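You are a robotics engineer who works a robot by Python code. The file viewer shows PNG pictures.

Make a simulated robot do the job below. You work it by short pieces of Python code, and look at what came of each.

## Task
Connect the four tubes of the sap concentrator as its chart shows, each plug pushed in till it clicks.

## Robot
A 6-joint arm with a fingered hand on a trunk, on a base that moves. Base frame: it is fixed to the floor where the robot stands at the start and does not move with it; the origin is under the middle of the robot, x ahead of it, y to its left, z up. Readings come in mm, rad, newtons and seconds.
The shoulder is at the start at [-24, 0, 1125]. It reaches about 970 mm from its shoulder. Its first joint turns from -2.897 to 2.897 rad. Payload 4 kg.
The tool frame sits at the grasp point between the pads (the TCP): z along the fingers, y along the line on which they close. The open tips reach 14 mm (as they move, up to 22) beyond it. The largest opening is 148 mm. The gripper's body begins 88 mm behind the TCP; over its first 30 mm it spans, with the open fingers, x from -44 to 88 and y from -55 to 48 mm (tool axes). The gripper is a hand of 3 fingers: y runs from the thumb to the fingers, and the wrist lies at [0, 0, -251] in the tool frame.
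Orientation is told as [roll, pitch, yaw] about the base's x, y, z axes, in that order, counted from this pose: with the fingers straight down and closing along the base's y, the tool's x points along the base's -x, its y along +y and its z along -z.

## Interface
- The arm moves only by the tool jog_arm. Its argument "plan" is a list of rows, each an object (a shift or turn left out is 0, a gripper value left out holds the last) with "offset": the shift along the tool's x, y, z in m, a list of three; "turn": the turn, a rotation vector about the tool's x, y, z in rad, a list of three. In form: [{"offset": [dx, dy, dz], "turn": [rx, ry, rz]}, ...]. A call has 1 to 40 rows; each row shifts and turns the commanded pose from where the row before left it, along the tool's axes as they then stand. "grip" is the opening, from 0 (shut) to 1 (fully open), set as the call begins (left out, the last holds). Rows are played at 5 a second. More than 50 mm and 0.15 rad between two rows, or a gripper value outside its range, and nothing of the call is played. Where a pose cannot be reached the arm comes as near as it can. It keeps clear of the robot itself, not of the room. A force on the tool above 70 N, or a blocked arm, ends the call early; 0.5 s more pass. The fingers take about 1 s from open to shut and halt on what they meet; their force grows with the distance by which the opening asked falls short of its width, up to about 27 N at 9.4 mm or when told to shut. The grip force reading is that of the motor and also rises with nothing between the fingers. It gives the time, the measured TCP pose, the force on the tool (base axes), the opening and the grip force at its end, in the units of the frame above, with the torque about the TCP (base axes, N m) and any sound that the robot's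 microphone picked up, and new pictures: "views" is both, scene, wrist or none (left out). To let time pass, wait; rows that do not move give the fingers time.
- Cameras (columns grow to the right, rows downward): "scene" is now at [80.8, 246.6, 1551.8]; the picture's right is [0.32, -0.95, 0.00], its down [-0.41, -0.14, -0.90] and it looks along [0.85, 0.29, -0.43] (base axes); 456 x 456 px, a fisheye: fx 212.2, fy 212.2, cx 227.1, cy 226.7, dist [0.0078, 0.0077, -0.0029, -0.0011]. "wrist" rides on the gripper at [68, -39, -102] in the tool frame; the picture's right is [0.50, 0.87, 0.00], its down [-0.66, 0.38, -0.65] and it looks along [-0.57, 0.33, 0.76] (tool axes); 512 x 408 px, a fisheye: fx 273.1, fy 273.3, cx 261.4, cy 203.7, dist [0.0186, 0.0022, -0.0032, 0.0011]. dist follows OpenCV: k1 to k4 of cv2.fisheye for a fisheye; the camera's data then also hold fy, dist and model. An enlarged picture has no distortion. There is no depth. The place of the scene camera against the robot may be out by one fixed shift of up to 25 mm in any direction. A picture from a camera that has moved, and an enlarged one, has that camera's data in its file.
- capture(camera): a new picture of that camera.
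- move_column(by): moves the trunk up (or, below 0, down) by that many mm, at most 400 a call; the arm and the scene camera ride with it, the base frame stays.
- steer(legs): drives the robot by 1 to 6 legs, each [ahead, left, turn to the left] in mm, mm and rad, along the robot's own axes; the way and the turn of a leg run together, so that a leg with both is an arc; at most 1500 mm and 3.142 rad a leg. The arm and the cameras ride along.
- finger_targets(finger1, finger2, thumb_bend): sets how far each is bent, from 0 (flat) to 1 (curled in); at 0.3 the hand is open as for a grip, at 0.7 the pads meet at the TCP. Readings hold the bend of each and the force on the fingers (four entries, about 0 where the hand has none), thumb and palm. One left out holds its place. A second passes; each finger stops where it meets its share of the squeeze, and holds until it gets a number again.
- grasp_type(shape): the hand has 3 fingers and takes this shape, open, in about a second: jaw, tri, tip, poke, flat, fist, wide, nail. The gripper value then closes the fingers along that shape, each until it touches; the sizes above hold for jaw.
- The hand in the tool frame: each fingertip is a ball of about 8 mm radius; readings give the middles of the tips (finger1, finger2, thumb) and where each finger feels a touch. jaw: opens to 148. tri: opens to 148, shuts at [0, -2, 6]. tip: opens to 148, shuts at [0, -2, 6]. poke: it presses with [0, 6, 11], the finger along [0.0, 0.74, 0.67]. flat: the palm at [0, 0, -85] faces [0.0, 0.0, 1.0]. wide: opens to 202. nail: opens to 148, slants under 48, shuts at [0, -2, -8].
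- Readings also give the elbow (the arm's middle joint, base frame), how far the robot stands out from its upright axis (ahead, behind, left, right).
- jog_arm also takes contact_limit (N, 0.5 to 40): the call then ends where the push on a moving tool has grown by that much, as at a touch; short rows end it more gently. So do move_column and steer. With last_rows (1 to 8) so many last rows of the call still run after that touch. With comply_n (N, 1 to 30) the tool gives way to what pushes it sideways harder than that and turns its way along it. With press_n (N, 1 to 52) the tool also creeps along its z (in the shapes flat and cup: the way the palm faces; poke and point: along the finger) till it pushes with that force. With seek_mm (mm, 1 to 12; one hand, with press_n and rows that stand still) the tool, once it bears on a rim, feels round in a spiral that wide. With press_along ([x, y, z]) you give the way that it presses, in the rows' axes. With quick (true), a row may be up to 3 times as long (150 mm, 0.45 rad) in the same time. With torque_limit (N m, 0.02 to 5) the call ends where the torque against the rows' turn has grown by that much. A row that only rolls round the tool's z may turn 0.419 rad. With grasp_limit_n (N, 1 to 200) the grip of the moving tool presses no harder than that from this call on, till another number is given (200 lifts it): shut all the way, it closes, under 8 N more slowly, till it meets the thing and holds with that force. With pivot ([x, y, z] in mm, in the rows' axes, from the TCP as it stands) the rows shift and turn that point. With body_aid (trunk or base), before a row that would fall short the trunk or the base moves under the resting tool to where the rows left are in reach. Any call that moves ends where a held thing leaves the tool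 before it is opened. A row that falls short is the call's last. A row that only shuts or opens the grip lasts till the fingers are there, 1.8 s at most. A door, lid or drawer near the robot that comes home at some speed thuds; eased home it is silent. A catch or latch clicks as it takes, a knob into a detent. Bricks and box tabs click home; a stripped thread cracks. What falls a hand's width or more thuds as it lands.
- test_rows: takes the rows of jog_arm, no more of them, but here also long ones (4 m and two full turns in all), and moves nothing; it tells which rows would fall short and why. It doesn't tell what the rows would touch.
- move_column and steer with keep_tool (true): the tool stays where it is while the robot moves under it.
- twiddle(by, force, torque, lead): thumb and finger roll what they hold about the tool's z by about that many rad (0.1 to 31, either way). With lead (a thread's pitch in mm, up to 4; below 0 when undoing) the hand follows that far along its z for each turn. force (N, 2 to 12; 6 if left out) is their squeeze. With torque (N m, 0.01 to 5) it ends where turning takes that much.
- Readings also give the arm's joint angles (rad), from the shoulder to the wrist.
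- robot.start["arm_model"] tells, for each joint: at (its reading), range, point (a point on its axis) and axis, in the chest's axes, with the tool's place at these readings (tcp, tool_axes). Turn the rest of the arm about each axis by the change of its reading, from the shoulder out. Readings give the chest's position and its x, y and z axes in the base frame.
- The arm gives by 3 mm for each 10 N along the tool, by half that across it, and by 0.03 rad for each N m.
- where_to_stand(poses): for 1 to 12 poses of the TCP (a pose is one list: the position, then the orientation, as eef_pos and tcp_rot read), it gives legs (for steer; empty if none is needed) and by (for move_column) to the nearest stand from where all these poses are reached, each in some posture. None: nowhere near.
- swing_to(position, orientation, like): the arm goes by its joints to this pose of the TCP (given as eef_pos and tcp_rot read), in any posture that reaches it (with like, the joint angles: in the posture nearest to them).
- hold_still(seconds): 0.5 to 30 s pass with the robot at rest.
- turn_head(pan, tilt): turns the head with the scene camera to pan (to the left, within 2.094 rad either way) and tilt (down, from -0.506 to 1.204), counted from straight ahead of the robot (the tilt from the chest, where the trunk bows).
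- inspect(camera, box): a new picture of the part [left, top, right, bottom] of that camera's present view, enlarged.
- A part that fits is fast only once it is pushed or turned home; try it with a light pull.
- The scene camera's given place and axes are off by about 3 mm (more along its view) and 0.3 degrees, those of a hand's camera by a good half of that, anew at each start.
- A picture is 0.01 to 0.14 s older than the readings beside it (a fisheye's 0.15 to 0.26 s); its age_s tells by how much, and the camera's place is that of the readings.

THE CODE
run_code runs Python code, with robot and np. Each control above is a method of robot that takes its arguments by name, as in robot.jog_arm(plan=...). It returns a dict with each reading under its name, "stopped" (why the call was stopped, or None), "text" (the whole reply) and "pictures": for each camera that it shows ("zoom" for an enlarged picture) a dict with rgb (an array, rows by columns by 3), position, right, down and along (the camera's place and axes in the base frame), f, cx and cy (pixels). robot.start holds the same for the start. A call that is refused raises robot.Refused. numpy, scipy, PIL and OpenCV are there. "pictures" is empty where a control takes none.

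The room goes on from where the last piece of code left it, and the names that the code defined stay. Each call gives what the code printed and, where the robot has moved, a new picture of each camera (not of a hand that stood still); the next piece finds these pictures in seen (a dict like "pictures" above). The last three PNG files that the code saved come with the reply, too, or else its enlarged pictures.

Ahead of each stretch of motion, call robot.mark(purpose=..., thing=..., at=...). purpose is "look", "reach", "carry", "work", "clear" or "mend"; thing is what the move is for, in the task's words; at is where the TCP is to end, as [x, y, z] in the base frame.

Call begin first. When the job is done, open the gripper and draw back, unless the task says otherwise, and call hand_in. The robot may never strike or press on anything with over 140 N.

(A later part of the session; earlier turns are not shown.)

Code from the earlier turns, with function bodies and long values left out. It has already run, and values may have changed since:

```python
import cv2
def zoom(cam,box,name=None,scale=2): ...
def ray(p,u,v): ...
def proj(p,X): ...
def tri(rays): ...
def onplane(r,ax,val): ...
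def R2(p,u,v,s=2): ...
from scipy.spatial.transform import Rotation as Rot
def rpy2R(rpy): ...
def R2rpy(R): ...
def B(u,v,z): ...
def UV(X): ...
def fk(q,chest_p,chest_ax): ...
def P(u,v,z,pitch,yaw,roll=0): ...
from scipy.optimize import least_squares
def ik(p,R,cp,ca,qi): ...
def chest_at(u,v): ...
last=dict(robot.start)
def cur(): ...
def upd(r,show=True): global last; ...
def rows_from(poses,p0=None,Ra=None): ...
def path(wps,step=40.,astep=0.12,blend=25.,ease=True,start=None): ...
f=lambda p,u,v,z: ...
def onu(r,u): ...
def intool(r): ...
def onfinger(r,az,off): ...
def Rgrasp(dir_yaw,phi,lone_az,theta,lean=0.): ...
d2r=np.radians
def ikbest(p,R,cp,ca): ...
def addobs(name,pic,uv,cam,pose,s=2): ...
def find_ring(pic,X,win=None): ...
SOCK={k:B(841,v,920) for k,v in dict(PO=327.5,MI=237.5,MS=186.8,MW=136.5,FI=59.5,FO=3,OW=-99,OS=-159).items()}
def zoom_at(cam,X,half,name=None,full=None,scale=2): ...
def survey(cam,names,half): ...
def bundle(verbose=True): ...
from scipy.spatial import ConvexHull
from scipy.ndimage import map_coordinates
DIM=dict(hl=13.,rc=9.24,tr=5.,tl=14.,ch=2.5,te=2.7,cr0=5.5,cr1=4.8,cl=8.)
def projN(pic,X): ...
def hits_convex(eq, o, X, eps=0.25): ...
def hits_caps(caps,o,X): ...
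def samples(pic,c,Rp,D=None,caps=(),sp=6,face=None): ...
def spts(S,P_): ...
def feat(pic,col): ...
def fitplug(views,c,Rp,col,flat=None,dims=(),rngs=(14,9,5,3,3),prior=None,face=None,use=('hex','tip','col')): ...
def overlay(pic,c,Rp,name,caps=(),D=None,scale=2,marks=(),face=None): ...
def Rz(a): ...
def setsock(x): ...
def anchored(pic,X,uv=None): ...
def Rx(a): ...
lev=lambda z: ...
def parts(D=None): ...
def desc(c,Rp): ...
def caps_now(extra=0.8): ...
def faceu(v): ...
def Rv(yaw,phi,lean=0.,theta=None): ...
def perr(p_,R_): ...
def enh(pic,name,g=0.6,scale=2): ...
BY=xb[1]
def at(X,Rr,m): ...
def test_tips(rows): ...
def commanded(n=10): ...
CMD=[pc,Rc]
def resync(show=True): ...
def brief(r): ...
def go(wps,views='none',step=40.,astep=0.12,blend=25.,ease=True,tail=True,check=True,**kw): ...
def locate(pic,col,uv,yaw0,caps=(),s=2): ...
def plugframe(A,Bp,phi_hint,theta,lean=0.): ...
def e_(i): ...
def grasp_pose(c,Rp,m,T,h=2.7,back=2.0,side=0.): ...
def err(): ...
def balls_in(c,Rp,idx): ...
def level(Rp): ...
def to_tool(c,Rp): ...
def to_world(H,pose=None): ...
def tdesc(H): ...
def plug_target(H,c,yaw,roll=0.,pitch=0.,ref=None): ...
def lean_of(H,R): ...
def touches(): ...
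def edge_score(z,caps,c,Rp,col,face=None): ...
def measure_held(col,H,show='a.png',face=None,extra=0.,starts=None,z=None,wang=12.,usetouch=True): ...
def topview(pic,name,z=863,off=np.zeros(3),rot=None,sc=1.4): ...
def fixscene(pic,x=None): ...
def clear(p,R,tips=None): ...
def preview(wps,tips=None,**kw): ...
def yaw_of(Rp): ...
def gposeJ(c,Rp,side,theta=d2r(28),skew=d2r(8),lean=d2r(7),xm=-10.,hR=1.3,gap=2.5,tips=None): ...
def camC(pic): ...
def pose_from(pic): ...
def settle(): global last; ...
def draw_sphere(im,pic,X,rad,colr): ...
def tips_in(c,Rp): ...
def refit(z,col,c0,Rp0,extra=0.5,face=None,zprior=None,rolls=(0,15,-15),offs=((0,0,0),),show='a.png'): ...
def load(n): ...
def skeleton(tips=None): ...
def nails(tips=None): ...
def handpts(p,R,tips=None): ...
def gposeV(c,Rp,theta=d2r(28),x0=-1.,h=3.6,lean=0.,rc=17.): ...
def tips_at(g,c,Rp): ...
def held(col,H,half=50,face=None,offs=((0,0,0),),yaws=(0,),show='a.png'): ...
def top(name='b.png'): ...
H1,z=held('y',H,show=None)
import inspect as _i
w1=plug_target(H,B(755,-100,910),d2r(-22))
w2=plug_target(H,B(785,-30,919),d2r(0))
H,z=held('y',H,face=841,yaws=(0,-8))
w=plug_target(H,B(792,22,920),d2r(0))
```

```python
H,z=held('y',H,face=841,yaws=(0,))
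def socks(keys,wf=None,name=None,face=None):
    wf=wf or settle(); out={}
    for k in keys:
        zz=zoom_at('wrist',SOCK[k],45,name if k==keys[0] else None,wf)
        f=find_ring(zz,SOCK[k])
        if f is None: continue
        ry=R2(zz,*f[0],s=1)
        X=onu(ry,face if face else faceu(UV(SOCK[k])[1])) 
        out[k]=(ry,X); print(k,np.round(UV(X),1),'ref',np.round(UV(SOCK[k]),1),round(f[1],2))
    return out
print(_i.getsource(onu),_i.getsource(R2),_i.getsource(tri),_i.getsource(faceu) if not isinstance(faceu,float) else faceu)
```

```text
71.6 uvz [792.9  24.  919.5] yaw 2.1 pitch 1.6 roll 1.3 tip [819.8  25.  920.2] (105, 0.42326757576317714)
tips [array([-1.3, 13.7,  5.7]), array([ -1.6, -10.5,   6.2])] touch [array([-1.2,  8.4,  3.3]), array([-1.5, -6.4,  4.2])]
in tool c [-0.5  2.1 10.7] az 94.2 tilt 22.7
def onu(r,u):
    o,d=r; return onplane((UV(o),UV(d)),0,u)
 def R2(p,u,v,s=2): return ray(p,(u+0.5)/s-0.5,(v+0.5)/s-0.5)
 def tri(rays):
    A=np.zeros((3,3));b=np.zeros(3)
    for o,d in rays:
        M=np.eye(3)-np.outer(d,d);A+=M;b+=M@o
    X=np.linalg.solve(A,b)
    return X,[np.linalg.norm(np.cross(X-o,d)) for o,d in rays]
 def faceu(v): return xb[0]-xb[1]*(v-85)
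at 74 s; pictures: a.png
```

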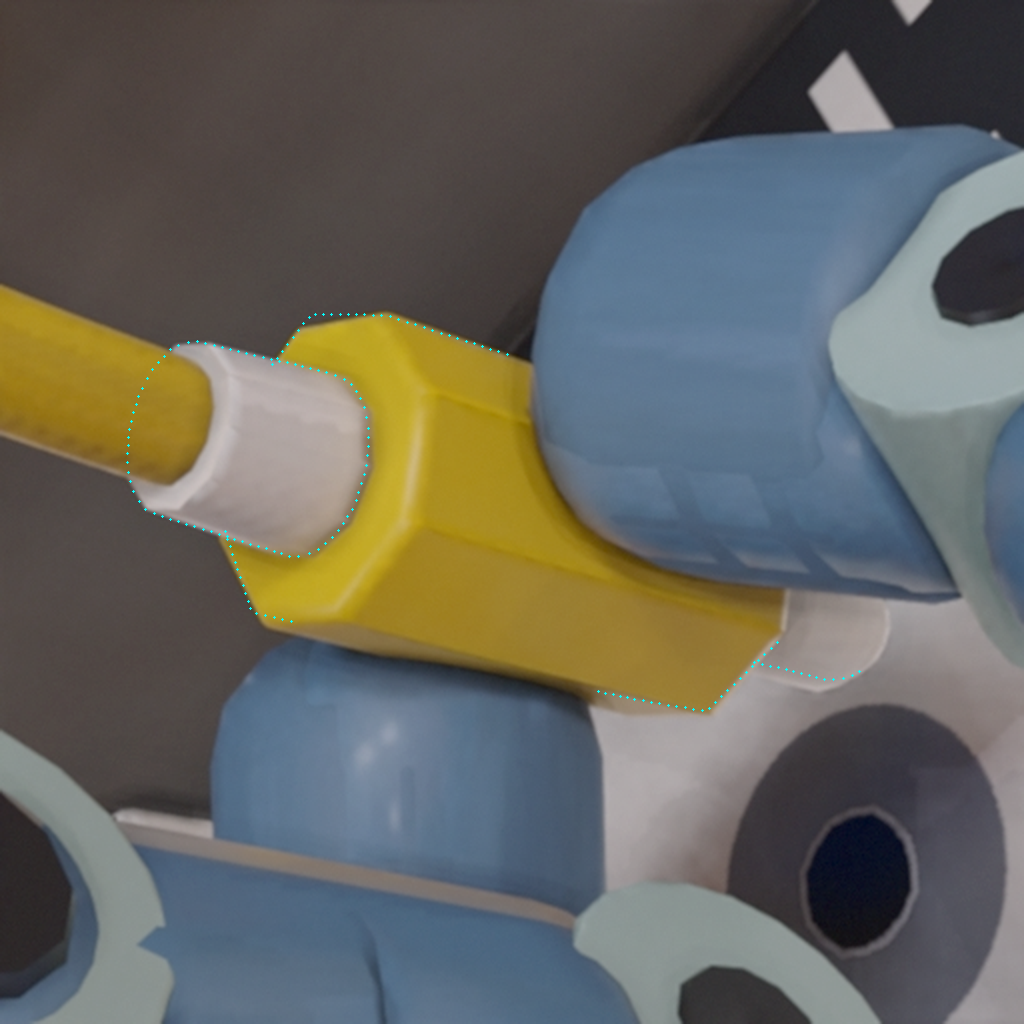

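```python
print(DIM)
def socks(keys,wf=None,name=None,face=None):
    wf=wf or settle(); out={}
    for k in keys:
        zz=zoom_at('wrist',SOCK[k],45,name if k==keys[0] else None,wf)
        f=find_ring(zz,SOCK[k])
        if f is None: continue
        ry=R2(zz,*f[0],s=1)
        X=onu(ry,face if face else faceu(UV(SOCK[k])[1])) 
        out[k]=(ry,X); print(k,np.round(X,1),'ref',np.round(UV(SOCK[k]),1),round(f[1],2))
    return out
S1=socks(['FI','FO','MW'],name='c.png')
```

```text
{'hl': 13.05, 'rc': 8.02, 'tr': 4.04, 'tl': 13.9, 'ch': 2.6, 'te': 2.55, 'cr0': 4.48, 'cr1': 4.1, 'cl': 7.8}
FI [839.8  60.2 920.3] ref [839.8  59.2 918.1] 0.96
FO [840.1   4.  920.5] ref [840.1   3.4 918.1] 0.83
MW [839.4 136.3 920.3] ref [839.4 136.2 918.1] 1.84
at 74 s; pictures: c.png
```

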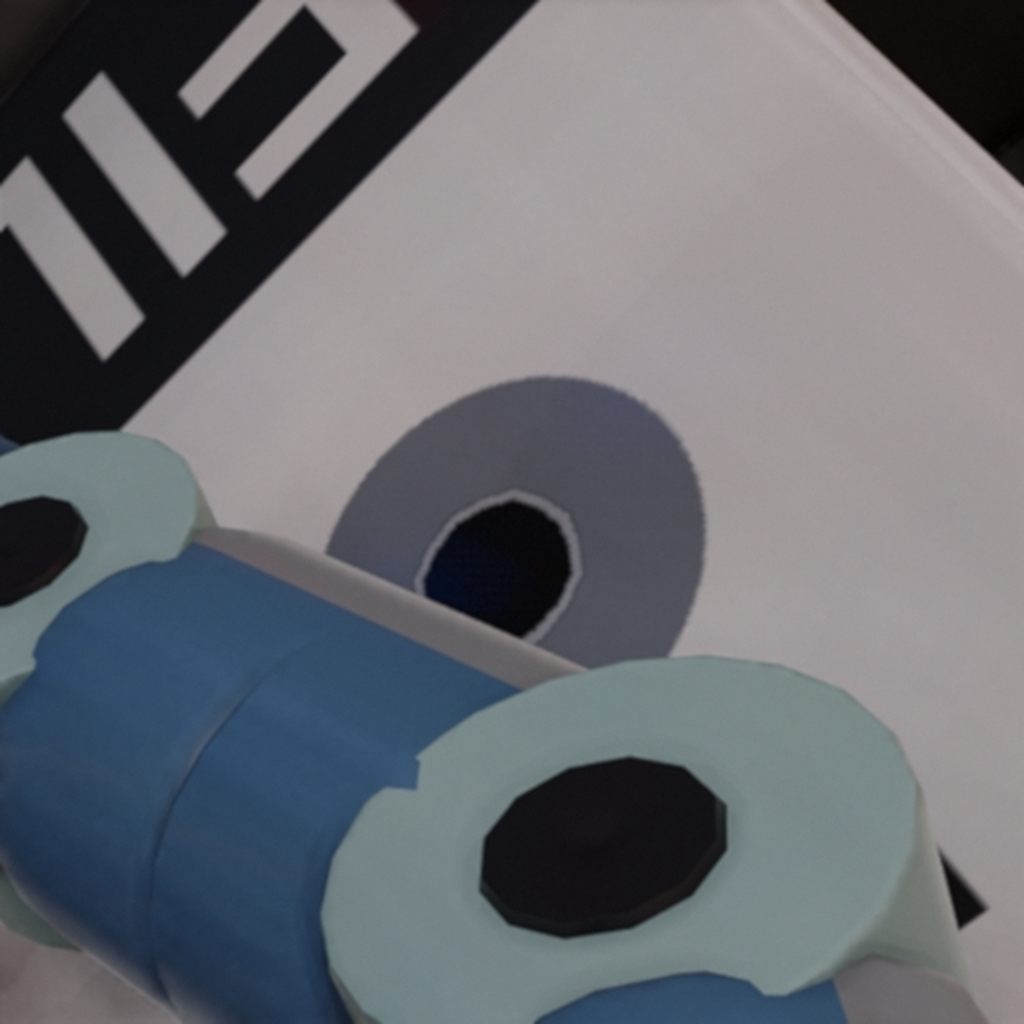

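```python
def hexedges(pic,c,Rp,caps,face=None,sp=5):
    """visible crease edges of the octagon body (not silhouette) as local points + tangent"""
    D=DIM; h=D['hl']-0.2; ol=Rp.T@(pic['position']-c); P_=parts(); out=[]
    eqs={k:np.unique(np.round(ConvexHull(v).equations,5),axis=0) for k,v in P_.items() if k!='hex'}
    a=(np.arange(8)+.5)*np.pi/4; V=np.c_[np.zeros(8),D['rc']*np.cos(a),D['rc']*np.sin(a)]
    an=(np.arange(8)+1)*np.pi/4; Nf=np.c_[np.zeros(8),np.cos(an),np.sin(an)]   # face i between V[i],V[i+1]
    vis=[(ol-V[i])@Nf[i]>0.08*np.linalg.norm(ol) for i in range(8)]; ex=np.array([1.,0,0]); E=[]
    for i in range(8):
        if vis[i] and vis[i-1]: E.append((V[i]-ex*(h-1),V[i]+ex*(h-1)))
    for A,B_ in E:
        L=np.linalg.norm(np.diff(projN(pic,np.array([A,B_])@Rp.T+c),axis=0)); n=max(1,int(L/sp)); ts=(np.arange(n)+.5)/n; X=A+(B_-A)*ts[:,None]
        Xw=X@Rp.T+c; hid=hits_caps(caps,pic['position'],Xw) if len(caps) else np.zeros(n,bool)
        out+=[(x,(B_-A)/np.linalg.norm(B_-A)) for x,hh in zip(X,hid) if not hh]
    return out
def fit2(z,c,Rp,caps,face=None,rngs=(7,5,3,2),prior=None,inner=True):
    im=cv2.GaussianBlur(np.sqrt(z['rgb'].astype(np.float32)*255),(0,0),0.8); Hh,Ww=im.shape[:2]; c=c.copy(); Rp=Rp.copy()
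    for rg in rngs:
        S=samples(z,c,Rp,None,caps,sp=4,face=face); X=list(spts(S,parts())); N=[s[4] for s in S]; wt=[1.]*len(S)
        if inner:
            for x,t in hexedges(z,c,Rp,caps,face):
                q=projN(z,np.array([x,x+t])@Rp.T+c); d=q[1]-q[0]; d/=np.linalg.norm(d); X.append(x); N.append(np.array([d[1],-d[0]])); wt.append(0.4)
        X=np.array(X); N=np.array(N); uv=projN(z,X@Rp.T+c); ks=np.arange(-rg-1,rg+1.01,0.5); keep=[];tg=[];w=[]
        for i,(q,n) in enumerate(zip(uv,N)):
            if not(6<q[0]<Ww-6 and 6<q[1]<Hh-6): continue
            t=np.array([-n[1],n[0]]); pr=0
            for o in(-1.5,0,1.5): pr=pr+np.array([map_coordinates(im[...,ch],[q[1]+ks*n[1]+o*t[1],q[0]+ks*n[0]+o*t[0]],order=1,mode='nearest') for ch in range(3)])/3
            g=np.linalg.norm(pr[:,:-4]-pr[:,4:],axis=0); kk=ks[2:-2]; j=(g*np.exp(-0.5*(kk/rg)**2)).argmax()
            if g[j]>3 and 0<j<len(g)-1:
                den=g[j-1]-2*g[j]+g[j+1]; off=np.clip(0.5*(g[j-1]-g[j+1])/den,-1,1)*0.5 if den<0 else 0
                keep.append(i); tg.append(q+n*(kk[j]+off)); w.append(min(1,g[j]/8)*wt[i])
        X=X[keep];N=N[keep];tg=np.array(tg);w=np.array(w)
        def res(x):
            c2=c+x[:3]; R2_=Rp@Rot.from_rotvec(x[3:]/20).as_matrix()
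            o=list(w*((projN(z,X@R2_.T+c2)-tg)*N).sum(1))+list(x*0.05)
            if prior is not None: o+=list(prior(c2,R2_))
            return np.array(o)
        s=least_squares(res,np.zeros(6),loss='cauchy',f_scale=max(0.6,rg/5)); c=c+s.x[:3]; Rp=Rp@Rot.from_rotvec(s.x[3:]/20).as_matrix()
    r_=np.abs(s.fun[:len(w)]/w); return c,Rp,(round(float((w*(r_<0.9)).sum()),1),len(w),round(float(np.median(r_)),2))
def held2(Hs,face=None,half=50,show='a.png',wf=None,rolls=(0,)):
    wf=wf or settle(); c,Rp=to_world(Hs[0]); z=zoom_at('wrist',c+5*Rp[:,0],half,None,wf); caps=caps_now(0.5); out=[]
    for H_ in Hs:
      for ro in rolls:
        c,Rp=to_world(H_); c2,Rp2,q=fit2(z,c,Rp@Rx(d2r(ro)),caps,face); out.append((q[0],c2,Rp2,q))
    out.sort(key=lambda x:-x[0])
    for sc,c2,Rp2,q in out[:3]: print(desc(c2,Rp2),'tip',np.round(UV(c2+27*Rp2[:,0]),1),q,tdesc(to_tool(c2,Rp2)))
    sc,c2,Rp2,q=out[0]; p,R=cur()
    print('tips',tips_in(c2,Rp2)[:2],'touch',[np.round(level(Rp2).T@(p+R@np.array(x)-c2),1) for x in touches() if x is not None])
    if show:
        zz=dict(z); zz['rgb']=(255*(z['rgb']/255.)**0.7).astype(np.uint8); overlay(zz,c2,Rp2,show,caps=caps,face=face)
    return to_tool(c2,Rp2),z
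H_a=H
H,z=held2([H,H1],face=841,rolls=(0,-5,5))
def ringfit(z,X0,caps,r0=12.,free='pos',extra=None):
    """fit the grey ring's outer edge; free: 'pos' (3D place for known radius) or 'r' (radius for given face)"""
    im=cv2.GaussianBlur(z['rgb'].astype(np.float32).mean(2),(0,0),0.8); Hh,Ww=im.shape; X0=X0.copy(); a=np.arange(120)*np.pi/60
    ev=B(0,1,0)@Rz(BY).T if False else Rz(BY)@B(0,1,0); ez=np.array([0,0,1.]); U=np.outer(np.cos(a),ev)+np.outer(np.sin(a),ez); r=r0
    for rg in(16,8,4,3):
        P=X0+r*U; hid=hits_caps(caps,z['position'],P) if len(caps) else np.zeros(len(P),bool); uv=projN(z,P); T=np.roll(uv,-1,0)-np.roll(uv,1,0); N=np.c_[T[:,1],-T[:,0]]; N/=np.linalg.norm(N,axis=1)[:,None]
        N*=np.sign(((uv-uv.mean(0))*N).sum(1))[:,None]; ks=np.arange(-rg-1,rg+1.01,.5); keep=[];tg=[]
        for i,(q,n) in enumerate(zip(uv,N)):
            if hid[i] or not(6<q[0]<Ww-6 and 6<q[1]<Hh-6): continue
            pr=map_coordinates(im,[q[1]+ks*n[1],q[0]+ks*n[0]],order=1,mode='nearest'); g=pr[4:]-pr[:-4]; j=g.argmax()
            if g[j]>8 and 0<j<len(g)-1:
                den=g[j-1]-2*g[j]+g[j+1]; off=np.clip(0.5*(g[j-1]-g[j+1])/den,-1,1)*0.5 if den<0 else 0
                keep.append(i); tg.append(q+n*(ks[2:-2][j]+off))
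        if len(keep)<12: return None
        tg=np.array(tg); Nk=N[keep]; Uk=U[keep]
        f=(lambda x:(X0+x,r)) if free=='pos' and rg<10 else (lambda x:(X0+x[0]*ev+x[1]*ez,r+(x[2] if free=='r' and rg<10 else 0)))
        def res(x):
            X,rr=f(x); return np.r_[((projN(z,X+rr*Uk)-tg)*Nk).sum(1),x*0.02]
        s=least_squares(res,np.zeros(3),loss='cauchy',f_scale=max(0.5,rg/6)); X0,r=f(s.x)
    return X0,r,(int((np.abs(s.fun)<0.8).sum()),round(float(np.median(np.abs(s.fun))),2))
wf=settle()
for k in('FI','FO','MW'):
    zz=zoom_at('wrist',SOCK[k],45,None,wf); X0=B(*S1[k][1])
    for fr in('pos','r'):
        o=ringfit(zz,X0,caps_now(1.5),free=fr); print(k,fr,np.round(UV(o[0]),1),round(o[1],2),o[2])
print(UV(wf['position']))
```

```text
uvz [792.7  23.7 919.7] yaw -0.2 pitch 0.7 roll -5.2 tip [819.7  23.6 920. ] (136.6, 194, 0.55) in tool c [-0.8  2.  10.4] az 96.7 tilt 23.6
uvz [792.6  23.7 919.7] yaw -0.2 pitch 0.7 roll -5.2 tip [819.6  23.6 920.1] (136.2, 197, 0.59) in tool c [-0.8  2.  10.3] az 96.7 tilt 23.7
uvz [792.5  23.8 919.8] yaw -0.3 pitch 0.7 roll -5.1 tip [819.5  23.7 920.1] (124.4, 197, 0.62) in tool c [-0.7  1.9 10.2] az 96.8 tilt 23.7
tips [array([-1.6, 13.9,  5.5]), array([ -1. , -10.3,   6. ])] touch [array([-1.4,  8.7,  3.1]), array([-1.1, -6.1,  4. ])]
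FI pos [841.   59.5 919.8] 12.0 (68, 0.22)
FI r [839.8  59.8 920.6] 11.89 (68, 0.22)
FO pos [841.3   3.5 919.9] 12.0 (72, 0.11)
FO r [840.1   4.2 920.6] 11.9 (72, 0.11)
MW pos [840.5 136.2 919.9] 12.0 (123, 0.14)
MW r [839.4 135.8 920.6] 11.9 (123, 0.14)
[ 702.21   86.96 1002.5 ]
at 74 s; pictures: a.png
```

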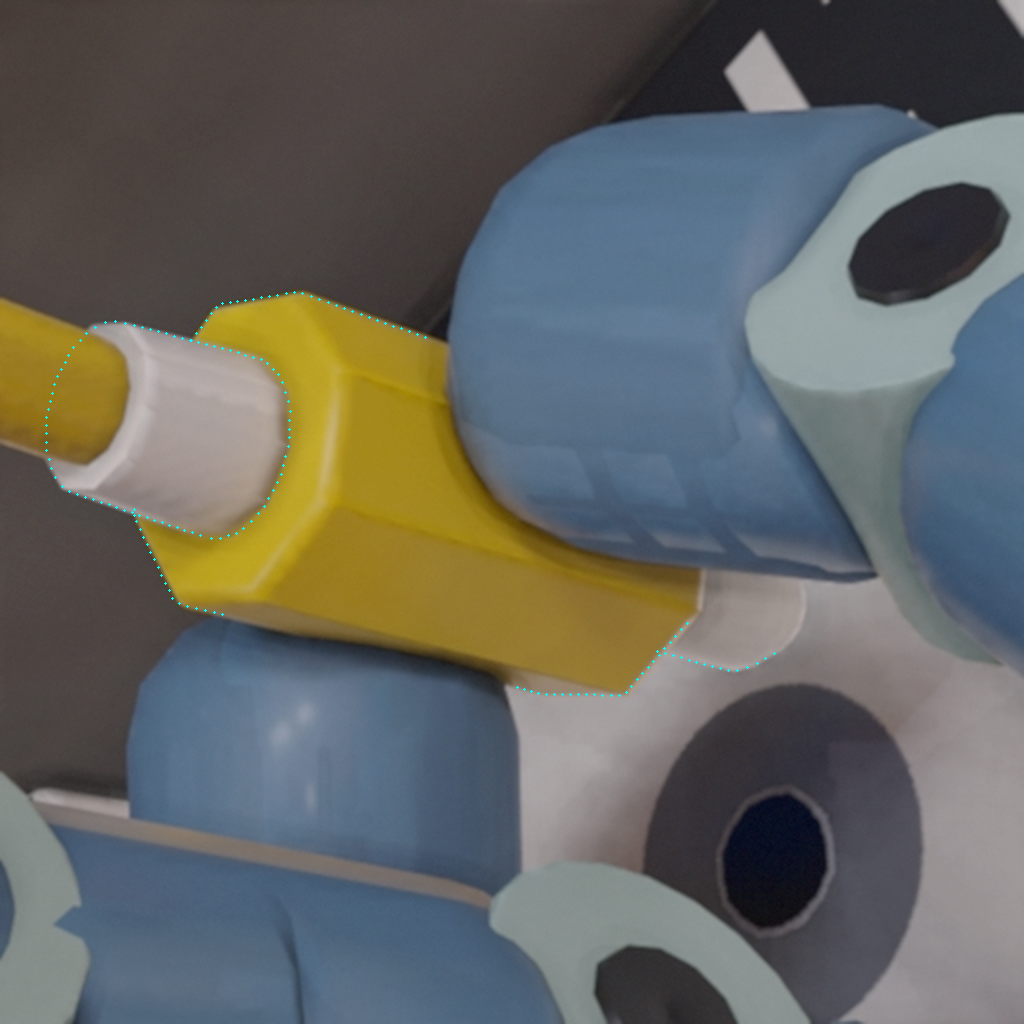

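```python
def ringrel(k,X0=None,wf=None,z=None):
    wf=wf or settle(); X0=SOCK[k] if X0 is None else X0
    zz=z or zoom_at('wrist',X0,45,None,wf); c,Rp=to_world(H); caps=caps_now(1.5)+[(c-20*Rp[:,0],c+8*Rp[:,0],9.),(c,c+24*Rp[:,0],5.)]
    o=ringfit(zz,X0,caps); 
    if o: print(k,np.round(UV(o[0]),1),o[2]); return o[0]
XS=B(841.0,59.5,919.8)
w0=plug_target(H,B(800,54,919.8),BY); w=plug_target(H,B(806,59.5,919.8),BY)
r=go([w0,w],step=16,astep=0.09,blend=8)
wf=settle(); H,z=held2([H],face=841,wf=wf)
for k in('FI','MW','FO'): ringrel(k,SOCK[k]+B(1,0,1.5),wf)
_=top()
```

```text
t 75.2 stopped None uvz [800.3  59.5 927.7] F [-0.5  0.1 -0.2] M [0.02, 0.01, 0.03] bend [0.67, 0.69, 1.0] ff [6.8, 7.1, 0.1, 0.1, 0.0, 0.1] grip 6.3 
   tips [[12.9, 4.4, 4.7], [-11.2, 2.3, 4.5], [-0.1, 28.3, -39.2]] q [0.054, 0.38, 0.0, 1.417, 0.051, 0.726, -0.204]
   >> ['touch: [[8.6, 2.7, 6.5], [-7.3, 2.4, 5.8], -]']
pose error uvz [ 0.4 -0.6 -0.8] rot mrad [ 0.9  1.2 -0.9]
uvz [806.5  60.3 919.7] yaw 0.4 pitch 0.5 roll -5.8 tip [833.5  60.5 919.9] (131.4, 207, 0.5) in tool c [-0.3  1.7  9.7] az 96.6 tilt 23.2
tips [array([-1. , 13.4,  5. ]), array([ -0.4, -10.8,   5.5])] touch [array([-1.3,  8.9,  2.9]), array([-0.2, -6.9,  4.1])]
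FI [840.2  58.6 919.6] (51, 0.12)
MW [840.2 135.1 919.3] (123, 0.18)
at 75 s; pictures: scene, wrist, a.png, b.png
```

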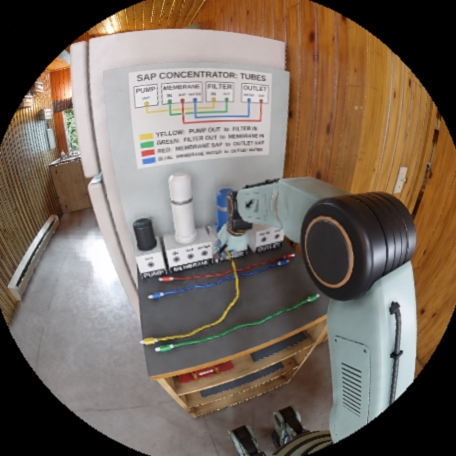

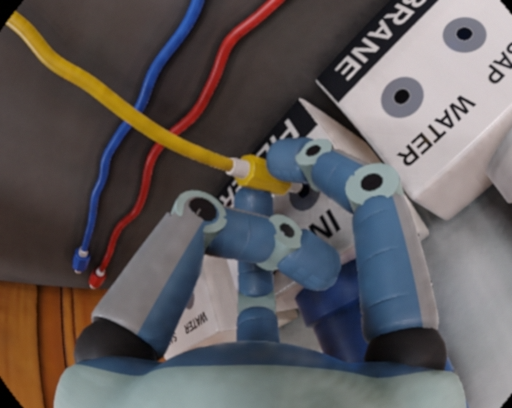

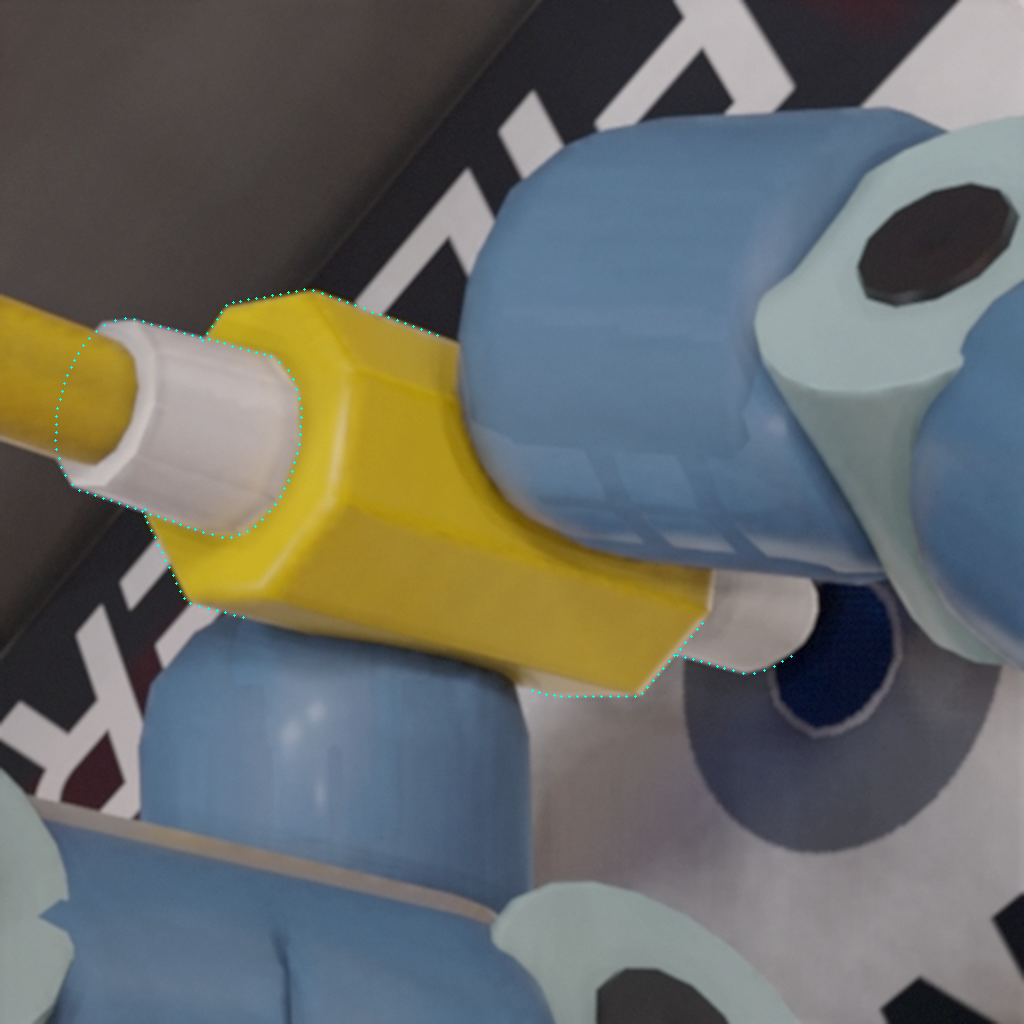

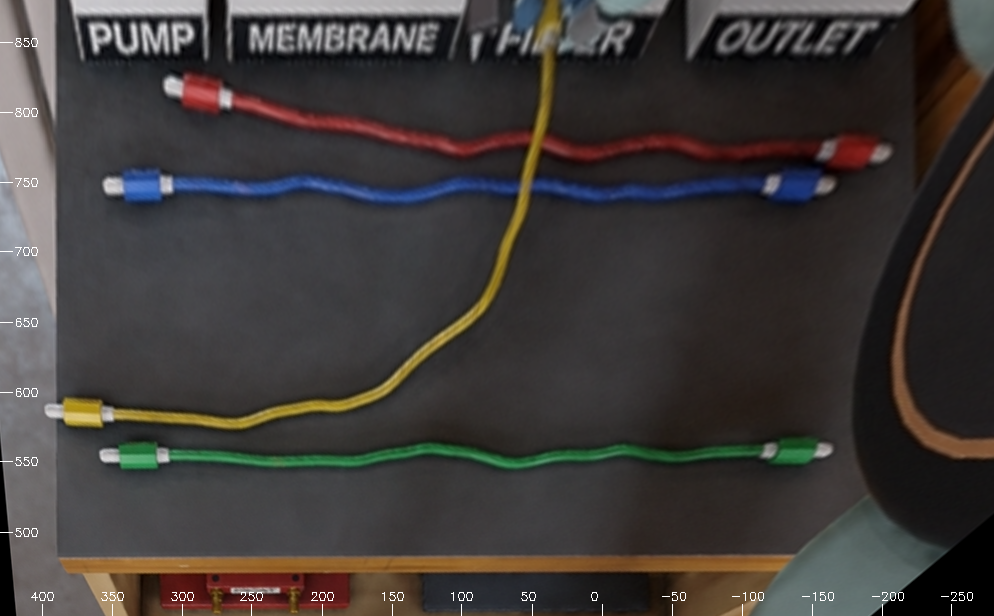

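```python
robot.mark(purpose='work',thing='push yellow plug into FILTER IN',at=[float(x) for x in CMD[0]+B(21,-1.4,0)])
def slide(ds,views='none',**kw):
    """rows of small shifts given in bench axes"""
    R=CMD[1]; rows=[{'offset':[float(x) for x in R.T@B(*d)/1000]} for d in ds]
    r=upd(robot.jog_arm(plan=rows,views=views,**kw),False); brief(r)
    CMD[0]=CMD[0]+B(*np.sum(ds,axis=0))
    if r['stopped'] or any(k in kw for k in('press_n','comply_n')): resync()
    perr(*CMD); return r
r=slide([(2,-1.0,0.2),(2,-0.5,0),(2.5,0,0),(2.5,0,0),(2.5,0,0),(2.5,0,0)],contact_limit=5)
wf=settle(); H,z=held2([H],face=840.2,wf=wf)
for k in('FI','MW'): ringrel(k,SOCK[k]+B(0.5,-0.5,1.5),wf)
```

```text
t 76.8 stopped None uvz [813.7  59.5 928.6] F [-2.8 -0.8 -0.8] M [-0.01, 0.06, -0.01] bend [0.68, 0.69, 1.0] ff [7.0, 7.5, 0.0, 0.0, 0.0, 0.1] grip 7.3 
   tips [[13.2, 3.4, 5.4], [-12.2, 0.1, 4.6], [-0.1, 28.3, -39.2]] q [0.054, 0.419, 0.0, 1.347, 0.049, 0.759, -0.201]
   >> ['touch: [[8.0, 2.0, 7.0], [-7.0, 1.0, 6.3], -]']
pose error uvz [-0.2  1.  -0.1] rot mrad [-1.2  2.  -0.9]
uvz [819.   60.6 921. ] yaw 0.7 pitch -0.4 roll -5.9 tip [846.   60.9 920.8] (123.3, 213, 0.56) in tool c [0.3 0.7 8.8] az 96.3 tilt 24.1
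tips [array([-0.2, 13.1,  3.6]), array([ -1. , -12.5,   4.2])] touch [array([-0.3,  7.8,  1.8]), array([ 0. , -7.2,  2.7])]
FI [841.1  60.4 920.1] (42, 0.12)
MW [841.9 136.5 919.4] (121, 0.21)
at 77 s; pictures: scene, wrist, a.png
```

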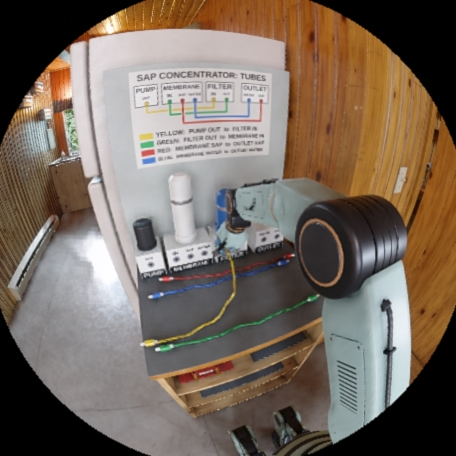

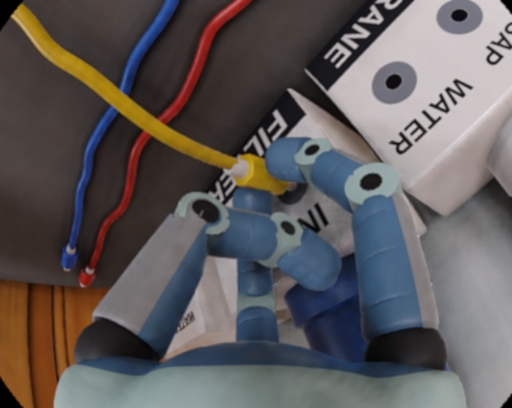

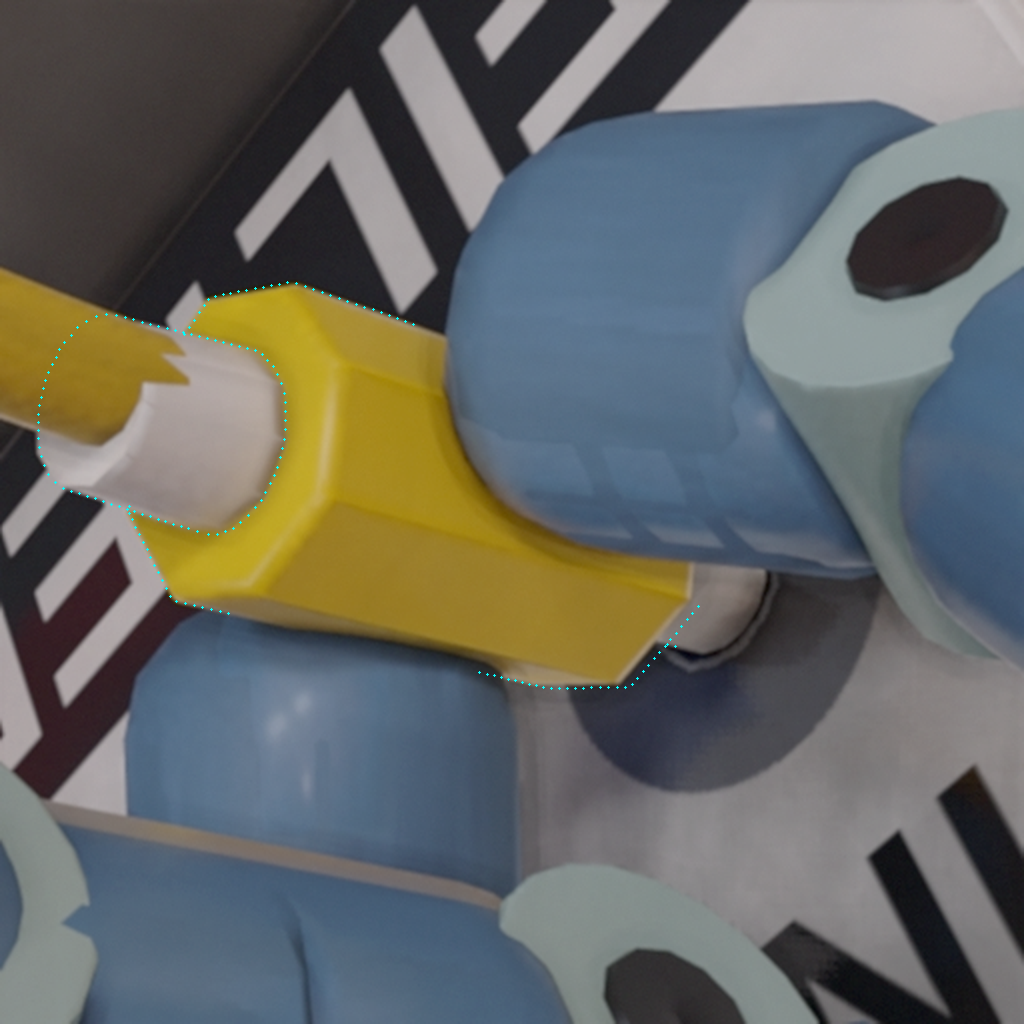

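```python
r=slide([(2,0,-0.1)]*6,contact_limit=9)
wf=settle(); H,z=held2([H],face=841,wf=wf)
for k in('FI','MW'): ringrel(k,SOCK[k]+B(1,0.5,1.5),wf)
```

```text
t 78.4 stopped None uvz [823.5  58.3 929.2] F [-7.3  0.3 -0.5] M [0.02, 0.01, 0.0] bend [0.68, 0.71, 1.0] ff [8.1, 8.1, 0.1, 0.0, 0.0, 0.0] grip 8.2 
   tips [[13.1, 1.0, 4.7], [-11.2, -2.2, 2.5], [-0.1, 28.3, -39.2]] q [0.054, 0.447, 0.0, 1.3, 0.047, 0.78, -0.201]
   >> ['touch: [[8.2, -0.7, 6.4], [-6.3, -1.9, 6.4], -]']
pose error uvz [-2.5 -0.3  1.1] rot mrad [-1.2  2.  -0.9]
uvz [827.   59.5 920.7] yaw -0.4 pitch -0.4 roll -7.0 tip [854.   59.3 920.6] (60.7, 137, 0.77) in tool c [-0.4  0.1  9.9] az 97.5 tilt 24.0
tips [array([-2.8, 13.4,  4.5]), array([ -3.7, -11.1,   6.3])] touch [array([-3.1,  8.4,  2.5]), array([-2.5, -6.2,  2.7])]
FI [839.5  59.9 921.3] (37, 0.1)
MW [840.3 135.9 920.4] (122, 0.19)
at 78 s; pictures: scene, wrist, a.png
```

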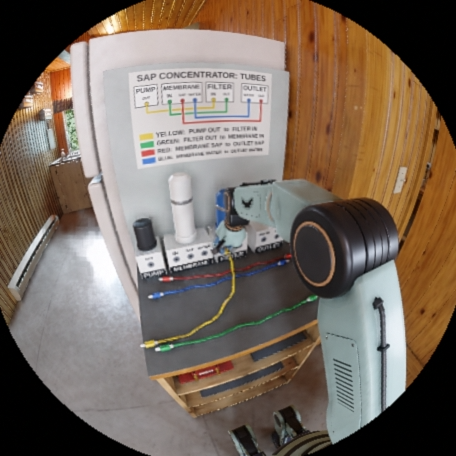

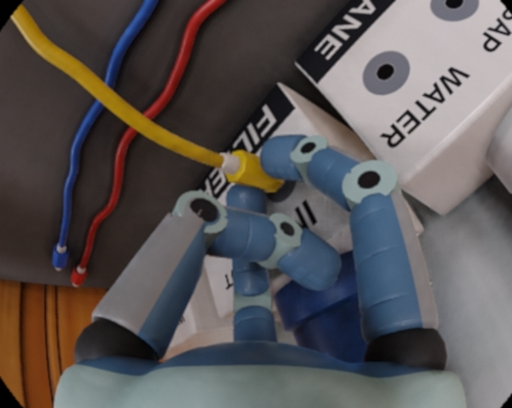

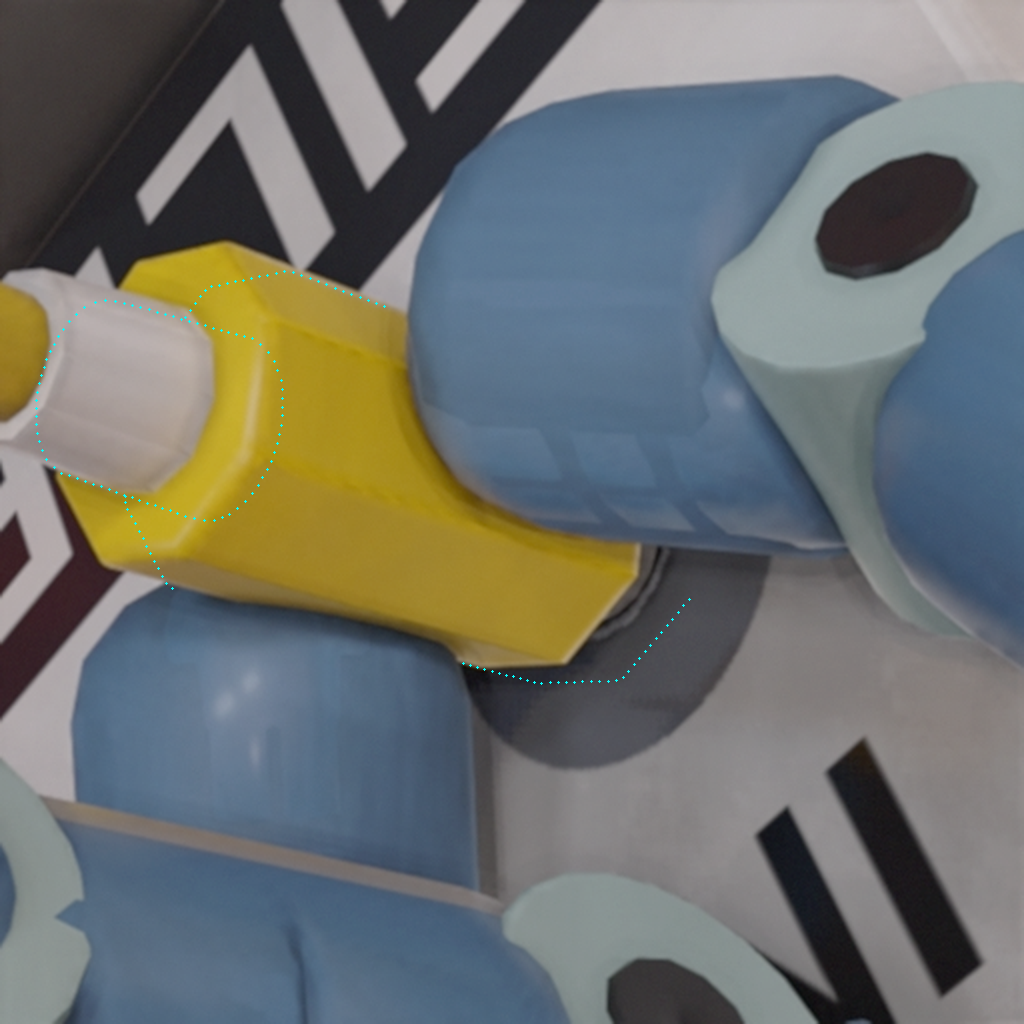

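```python
def shifts(H,ds): return [(H[0]+d*H[1][:,0],H[1]) for d in ds]
H,z=held2(shifts(H,(-2,-3,-4,-5,-6)),face=840,wf=wf)
print(last['text'])
```

```text
uvz [822.7  59.7 920.8] yaw -1.0 pitch -0.3 roll -6.9 tip [849.7  59.2 920.6] (136.1, 213, 0.51) in tool c [ 0.4 -3.8  8.1] az 98.1 tilt 23.9
uvz [822.7  59.7 920.8] yaw -1.0 pitch -0.3 roll -6.9 tip [849.7  59.2 920.6] (134.7, 212, 0.51) in tool c [ 0.4 -3.8  8.1] az 98.1 tilt 23.9
uvz [822.7  59.7 920.8] yaw -1.0 pitch -0.3 roll -6.9 tip [849.7  59.2 920.6] (132.7, 212, 0.52) in tool c [ 0.4 -3.8  8.1] az 98.1 tilt 23.9
tips [array([ 1.3, 13.2,  4.4]), array([  0.7, -11.3,   6.3])] touch [array([1.1, 8.2, 2.4]), array([ 1.9, -6.4,  2.6])]
clock: 78.4
eef_pos: [808.3, 167.8, 929.2]
tcp_rot: [0.408, -0.048, -1.325]
wrist_force: [-7.3, -0.7, -0.5]
moment: [0.02, 0.01, 0.0]
finger_gap: 38.1
grip_force: 8.2
shape: fingers
bend: [0.68, 0.71, 1.0]
finger forces: [8.1, 8.1, 0.1, 0.0, 0.0, 0.0]
fingertips: [[13.1, 1.0, 4.7], [-11.2, -2.2, 2.5], [-0.1, 28.3, -39.2]]
touch: [[8.2, -0.7, 6.4], [-6.3, -1.9, 6.4], -]
joint angles: [0.054, 0.447, 0.0, 1.3, 0.047, 0.78, -0.201]
elbow: [375.0, 127.6, 1254.0]
joints allow a turn about the tool's z of: [3.142, -2.793]
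trunk travel left (down, up): [-127.0, 190.0]
robot x, y, heading: [156.4, 107.0, 0.133]
stands out: [677.0, 318.0, 360.0, 260.0]
chest position: [90.2, 100.3, 983.8]
chest axes: [[0.9703, 0.1302, -0.2041], [-0.133, 0.9911, 0.0], [0.2022, 0.0272, 0.979]]
head pan, tilt: [-0.351, 0.55]
at 78 s; pictures: a.png
```

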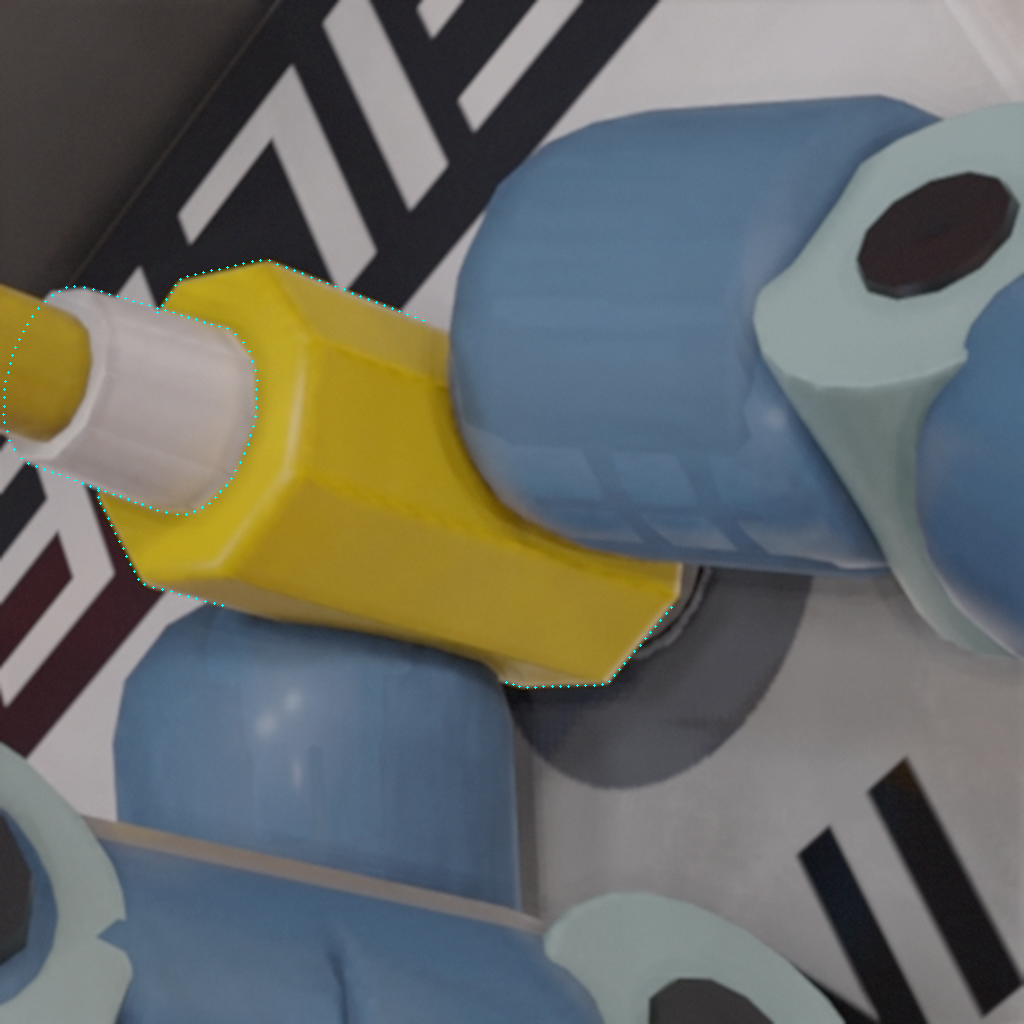

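```python
r=upd(robot.finger_targets(finger1=0.79,finger2=0.80),False); brief(r)
r=slide([(1.5,0,-0.2)]*5,contact_limit=9)
wf=settle(); H,z=held2(shifts(H,(0,-2,-4,-6,2)),face=840,wf=wf)
for k in('MW',): ringrel(k,SOCK[k]+B(1,0.5,1.5),wf)
```

```text
t 79.4 stopped None uvz [824.1  57.2 928. ] F [-4.1 -0.7  1.8] M [0.02, 0.01, -0.05] bend [0.69, 0.71, 1.0] ff [12.3, 12.8, 0.0, 0.0, 0.0, 0.0] grip 12.3 
   tips [[12.4, -0.1, 4.0], [-10.8, -3.5, 2.0], [-0.1, 28.5, -38.0]] q [0.054, 0.447, 0.0, 1.3, 0.047, 0.778, -0.199]
   >> ['mean force: [-5.17, -0.98, 0.13]', 'touch: [[8.5, -1.5, 5.4], [-7.1, -2.7, 8.5], -]']
t 81.1 stopped stopped in row 5: the force on the tool changed by as much as was asked; the commanded pose now lies on the row's line, as far along as the tool got uvz [826.5  57.3 927.2] F [-5.8  1.6  0.9] M [0.0, -0.03, -0.01] bend [0.7, 0.72, 1.0] ff [13.8, 13.2, 0.0, 0.0, 0.0, 0.0] grip 13.8 
   tips [[13.0, -2.8, 3.1], [-11.2, -5.2, 1.0], [-0.5, 28.3, -40.2]] q [0.054, 0.459, 0.0, 1.278, 0.047, 0.791, -0.197]
   >> ['touch: [[8.3, -4.7, 3.8], [-6.3, -4.7, 6.9], -]', "stopped in row 5: the force on the tool changed by as much as was asked; the commanded pose now lies on the row's line, as far along as the tool got"]
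commanded vs tracked [-4.9  0.1  0.5] [-0.5  0.2  0.3] fit 0.33
pose error uvz [-2.1 -1.3 -0.4] rot mrad [ 2.2  2.2 -3.2]
uvz [823.6  58.1 918. ] yaw 1.0 pitch 0.6 roll -6.2 tip [850.6  58.6 918.3] (126.3, 211, 0.54) in tool c [ 0.7 -7.5  6.7] az 95.8 tilt 22.9
uvz [822.3  58.8 918.8] yaw 2.5 pitch 2.2 roll -6.2 tip [849.3  59.9 919.9] (109.4, 189, 0.51) in tool c [ 1.4 -8.2  5.5] az 94.2 tilt 21.2
uvz [824.8  58.2 918.1] yaw -2.5 pitch -3.7 roll -6.0 tip [851.7  57.  916.4] (76.6, 172, 0.81) in tool c [ 0.6 -6.3  7.1] az 99.7 tilt 27.1
tips [array([ 1.6, 12.8,  4.6]), array([  0.9, -11.6,   6.7])] touch [array([0.6, 7.9, 3.4]), array([ 3.2, -6.7,  1.3])]
MW [840.2 135.1 918.2] (122, 0.17)
at 81 s; pictures: scene, wrist, a.png
```

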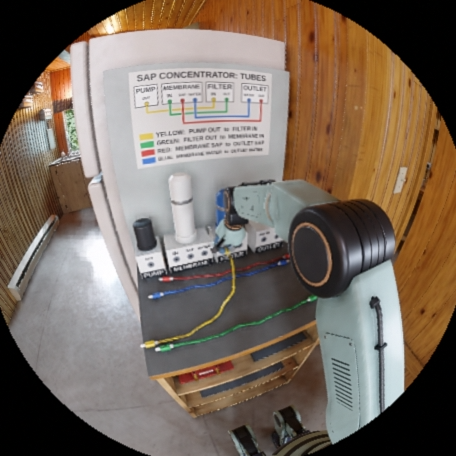

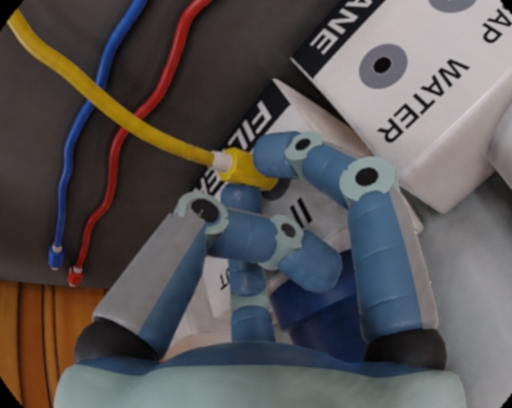

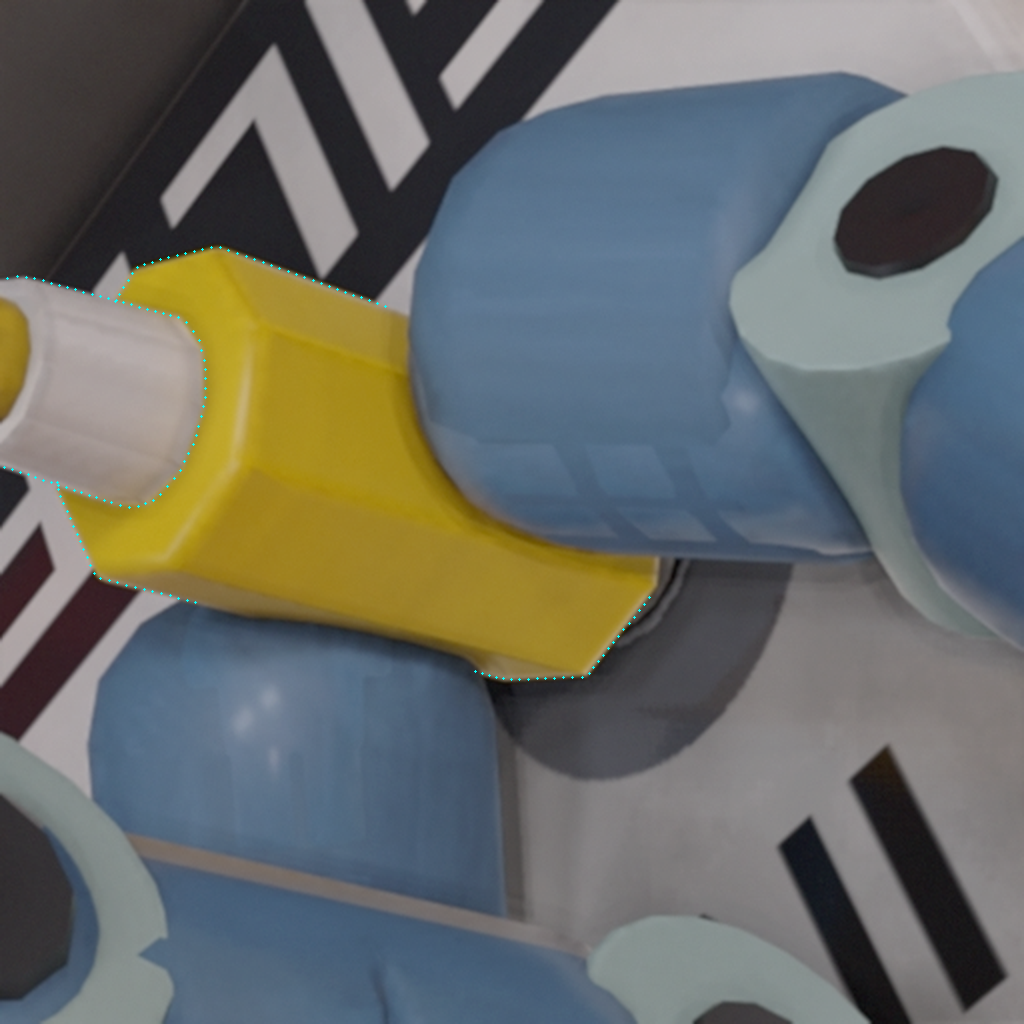

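```python
p,R=cur(); print(clear(p,R)); print(clear(p+B(8,0,0),R))
for i,(x,r_) in enumerate(handpts(p,R)):
    if i<18 or i>=54: print(i,np.round(x,1),r_)
```

```text
([(52.4, 55), (54.6, 56), (54.6, 0)], [(-0.4, 7), (0.1, 8), (3.2, 12)], [(252.7, 52)])
([(52.4, 55), (54.6, 56), (54.6, 0)], [(-8.4, 7), (-7.9, 8), (-4.2, 1)], [(252.7, 52)])
0 [825.   70.9 922.6] 8.3
1 [826.9  86.5 940. ] 9.0
2 [826.9  86.5 940. ] 8.5
3 [822.8  99.  970.2] 9.0
4 [822.8  99.  970.2] 10.0
5 [ 806.1   92.1 1013.8] 10.5
6 [824.7  46.6 924.7] 8.3
7 [831.3  33.1 941.1] 9.0
8 [831.3  33.1 941.1] 8.5
9 [830.2  22.4 973.1] 9.0
10 [830.2  22.4 973.1] 10.0
11 [ 813.1   28.5 1016.6] 10.5
12 [837.6  61.1 975.3] 8.3
13 [823.3  58.6 952.5] 9.0
14 [823.3  58.6 952.5] 8.5
15 [790.1  55.3 956.6] 9.0
16 [790.1  55.3 956.6] 10.0
17 [759.   53.7 993.2] 10.5
54 [830.3  65.7 915.4] 0.0
55 [822.7  69.2 912.1] 0.0
56 [821.3  47.5 914.3] 0.0
57 [827.9  52.9 917.1] 0.0
58 [845.1  66.6 980.3] 0.0
59 [846.1  57.7 980.7] 0.0
at 81 s; pictures: none, as the robot has not moved
```

```python
def about(pose,X,Rw): return (X+Rw@(pose[0]-X),Rw@pose[1])
def Ruv(pitch=0,yaw=0,roll=0): return Rot.from_rotvec(B(0,0,1)*yaw).as_matrix()@Rot.from_rotvec(B(0,-1,0)*pitch).as_matrix()@Rot.from_rotvec(B(1,0,0)*roll).as_matrix()
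p,R=cur(); tp=np.array(last['fingertips']); m=p+R@((tp[0]+tp[1])/2)
Rw=Ruv(d2r(13),d2r(-4.5))
pn,Rn=about((p,R),m,Rw); print(UV(pn),UV(pn-251*Rn[:,2]),UV(p-251*R[:,2]),clear(pn+B(7,0,0),Rn))
w=about(tuple(CMD),m+(CMD[0]-p),Rw); preview([w],astep=0.07)
```

```text
[826.86  58.18 927.73] [ 678.11   69.21 1129.6 ] [ 727.84   57.66 1157.41] ([(52.2, 55), (54.0, 56), (54.7, 0)], [(-1.8, 0), (-1.7, 1), (-1.3, 7)], [(263.0, 10)])
5 rows; table (52.5, 55) box (-0.2, 7) wall [254.7, 257.7, 260.9] (254.7, 52) | end ([(52.6, 55), (54.4, 56), (55.1, 0)], [(4.5, 0), (4.6, 1), (5.0, 7)], [(263.4, 10)])
every row is in reach
at 81 s; pictures: scene, wrist
```

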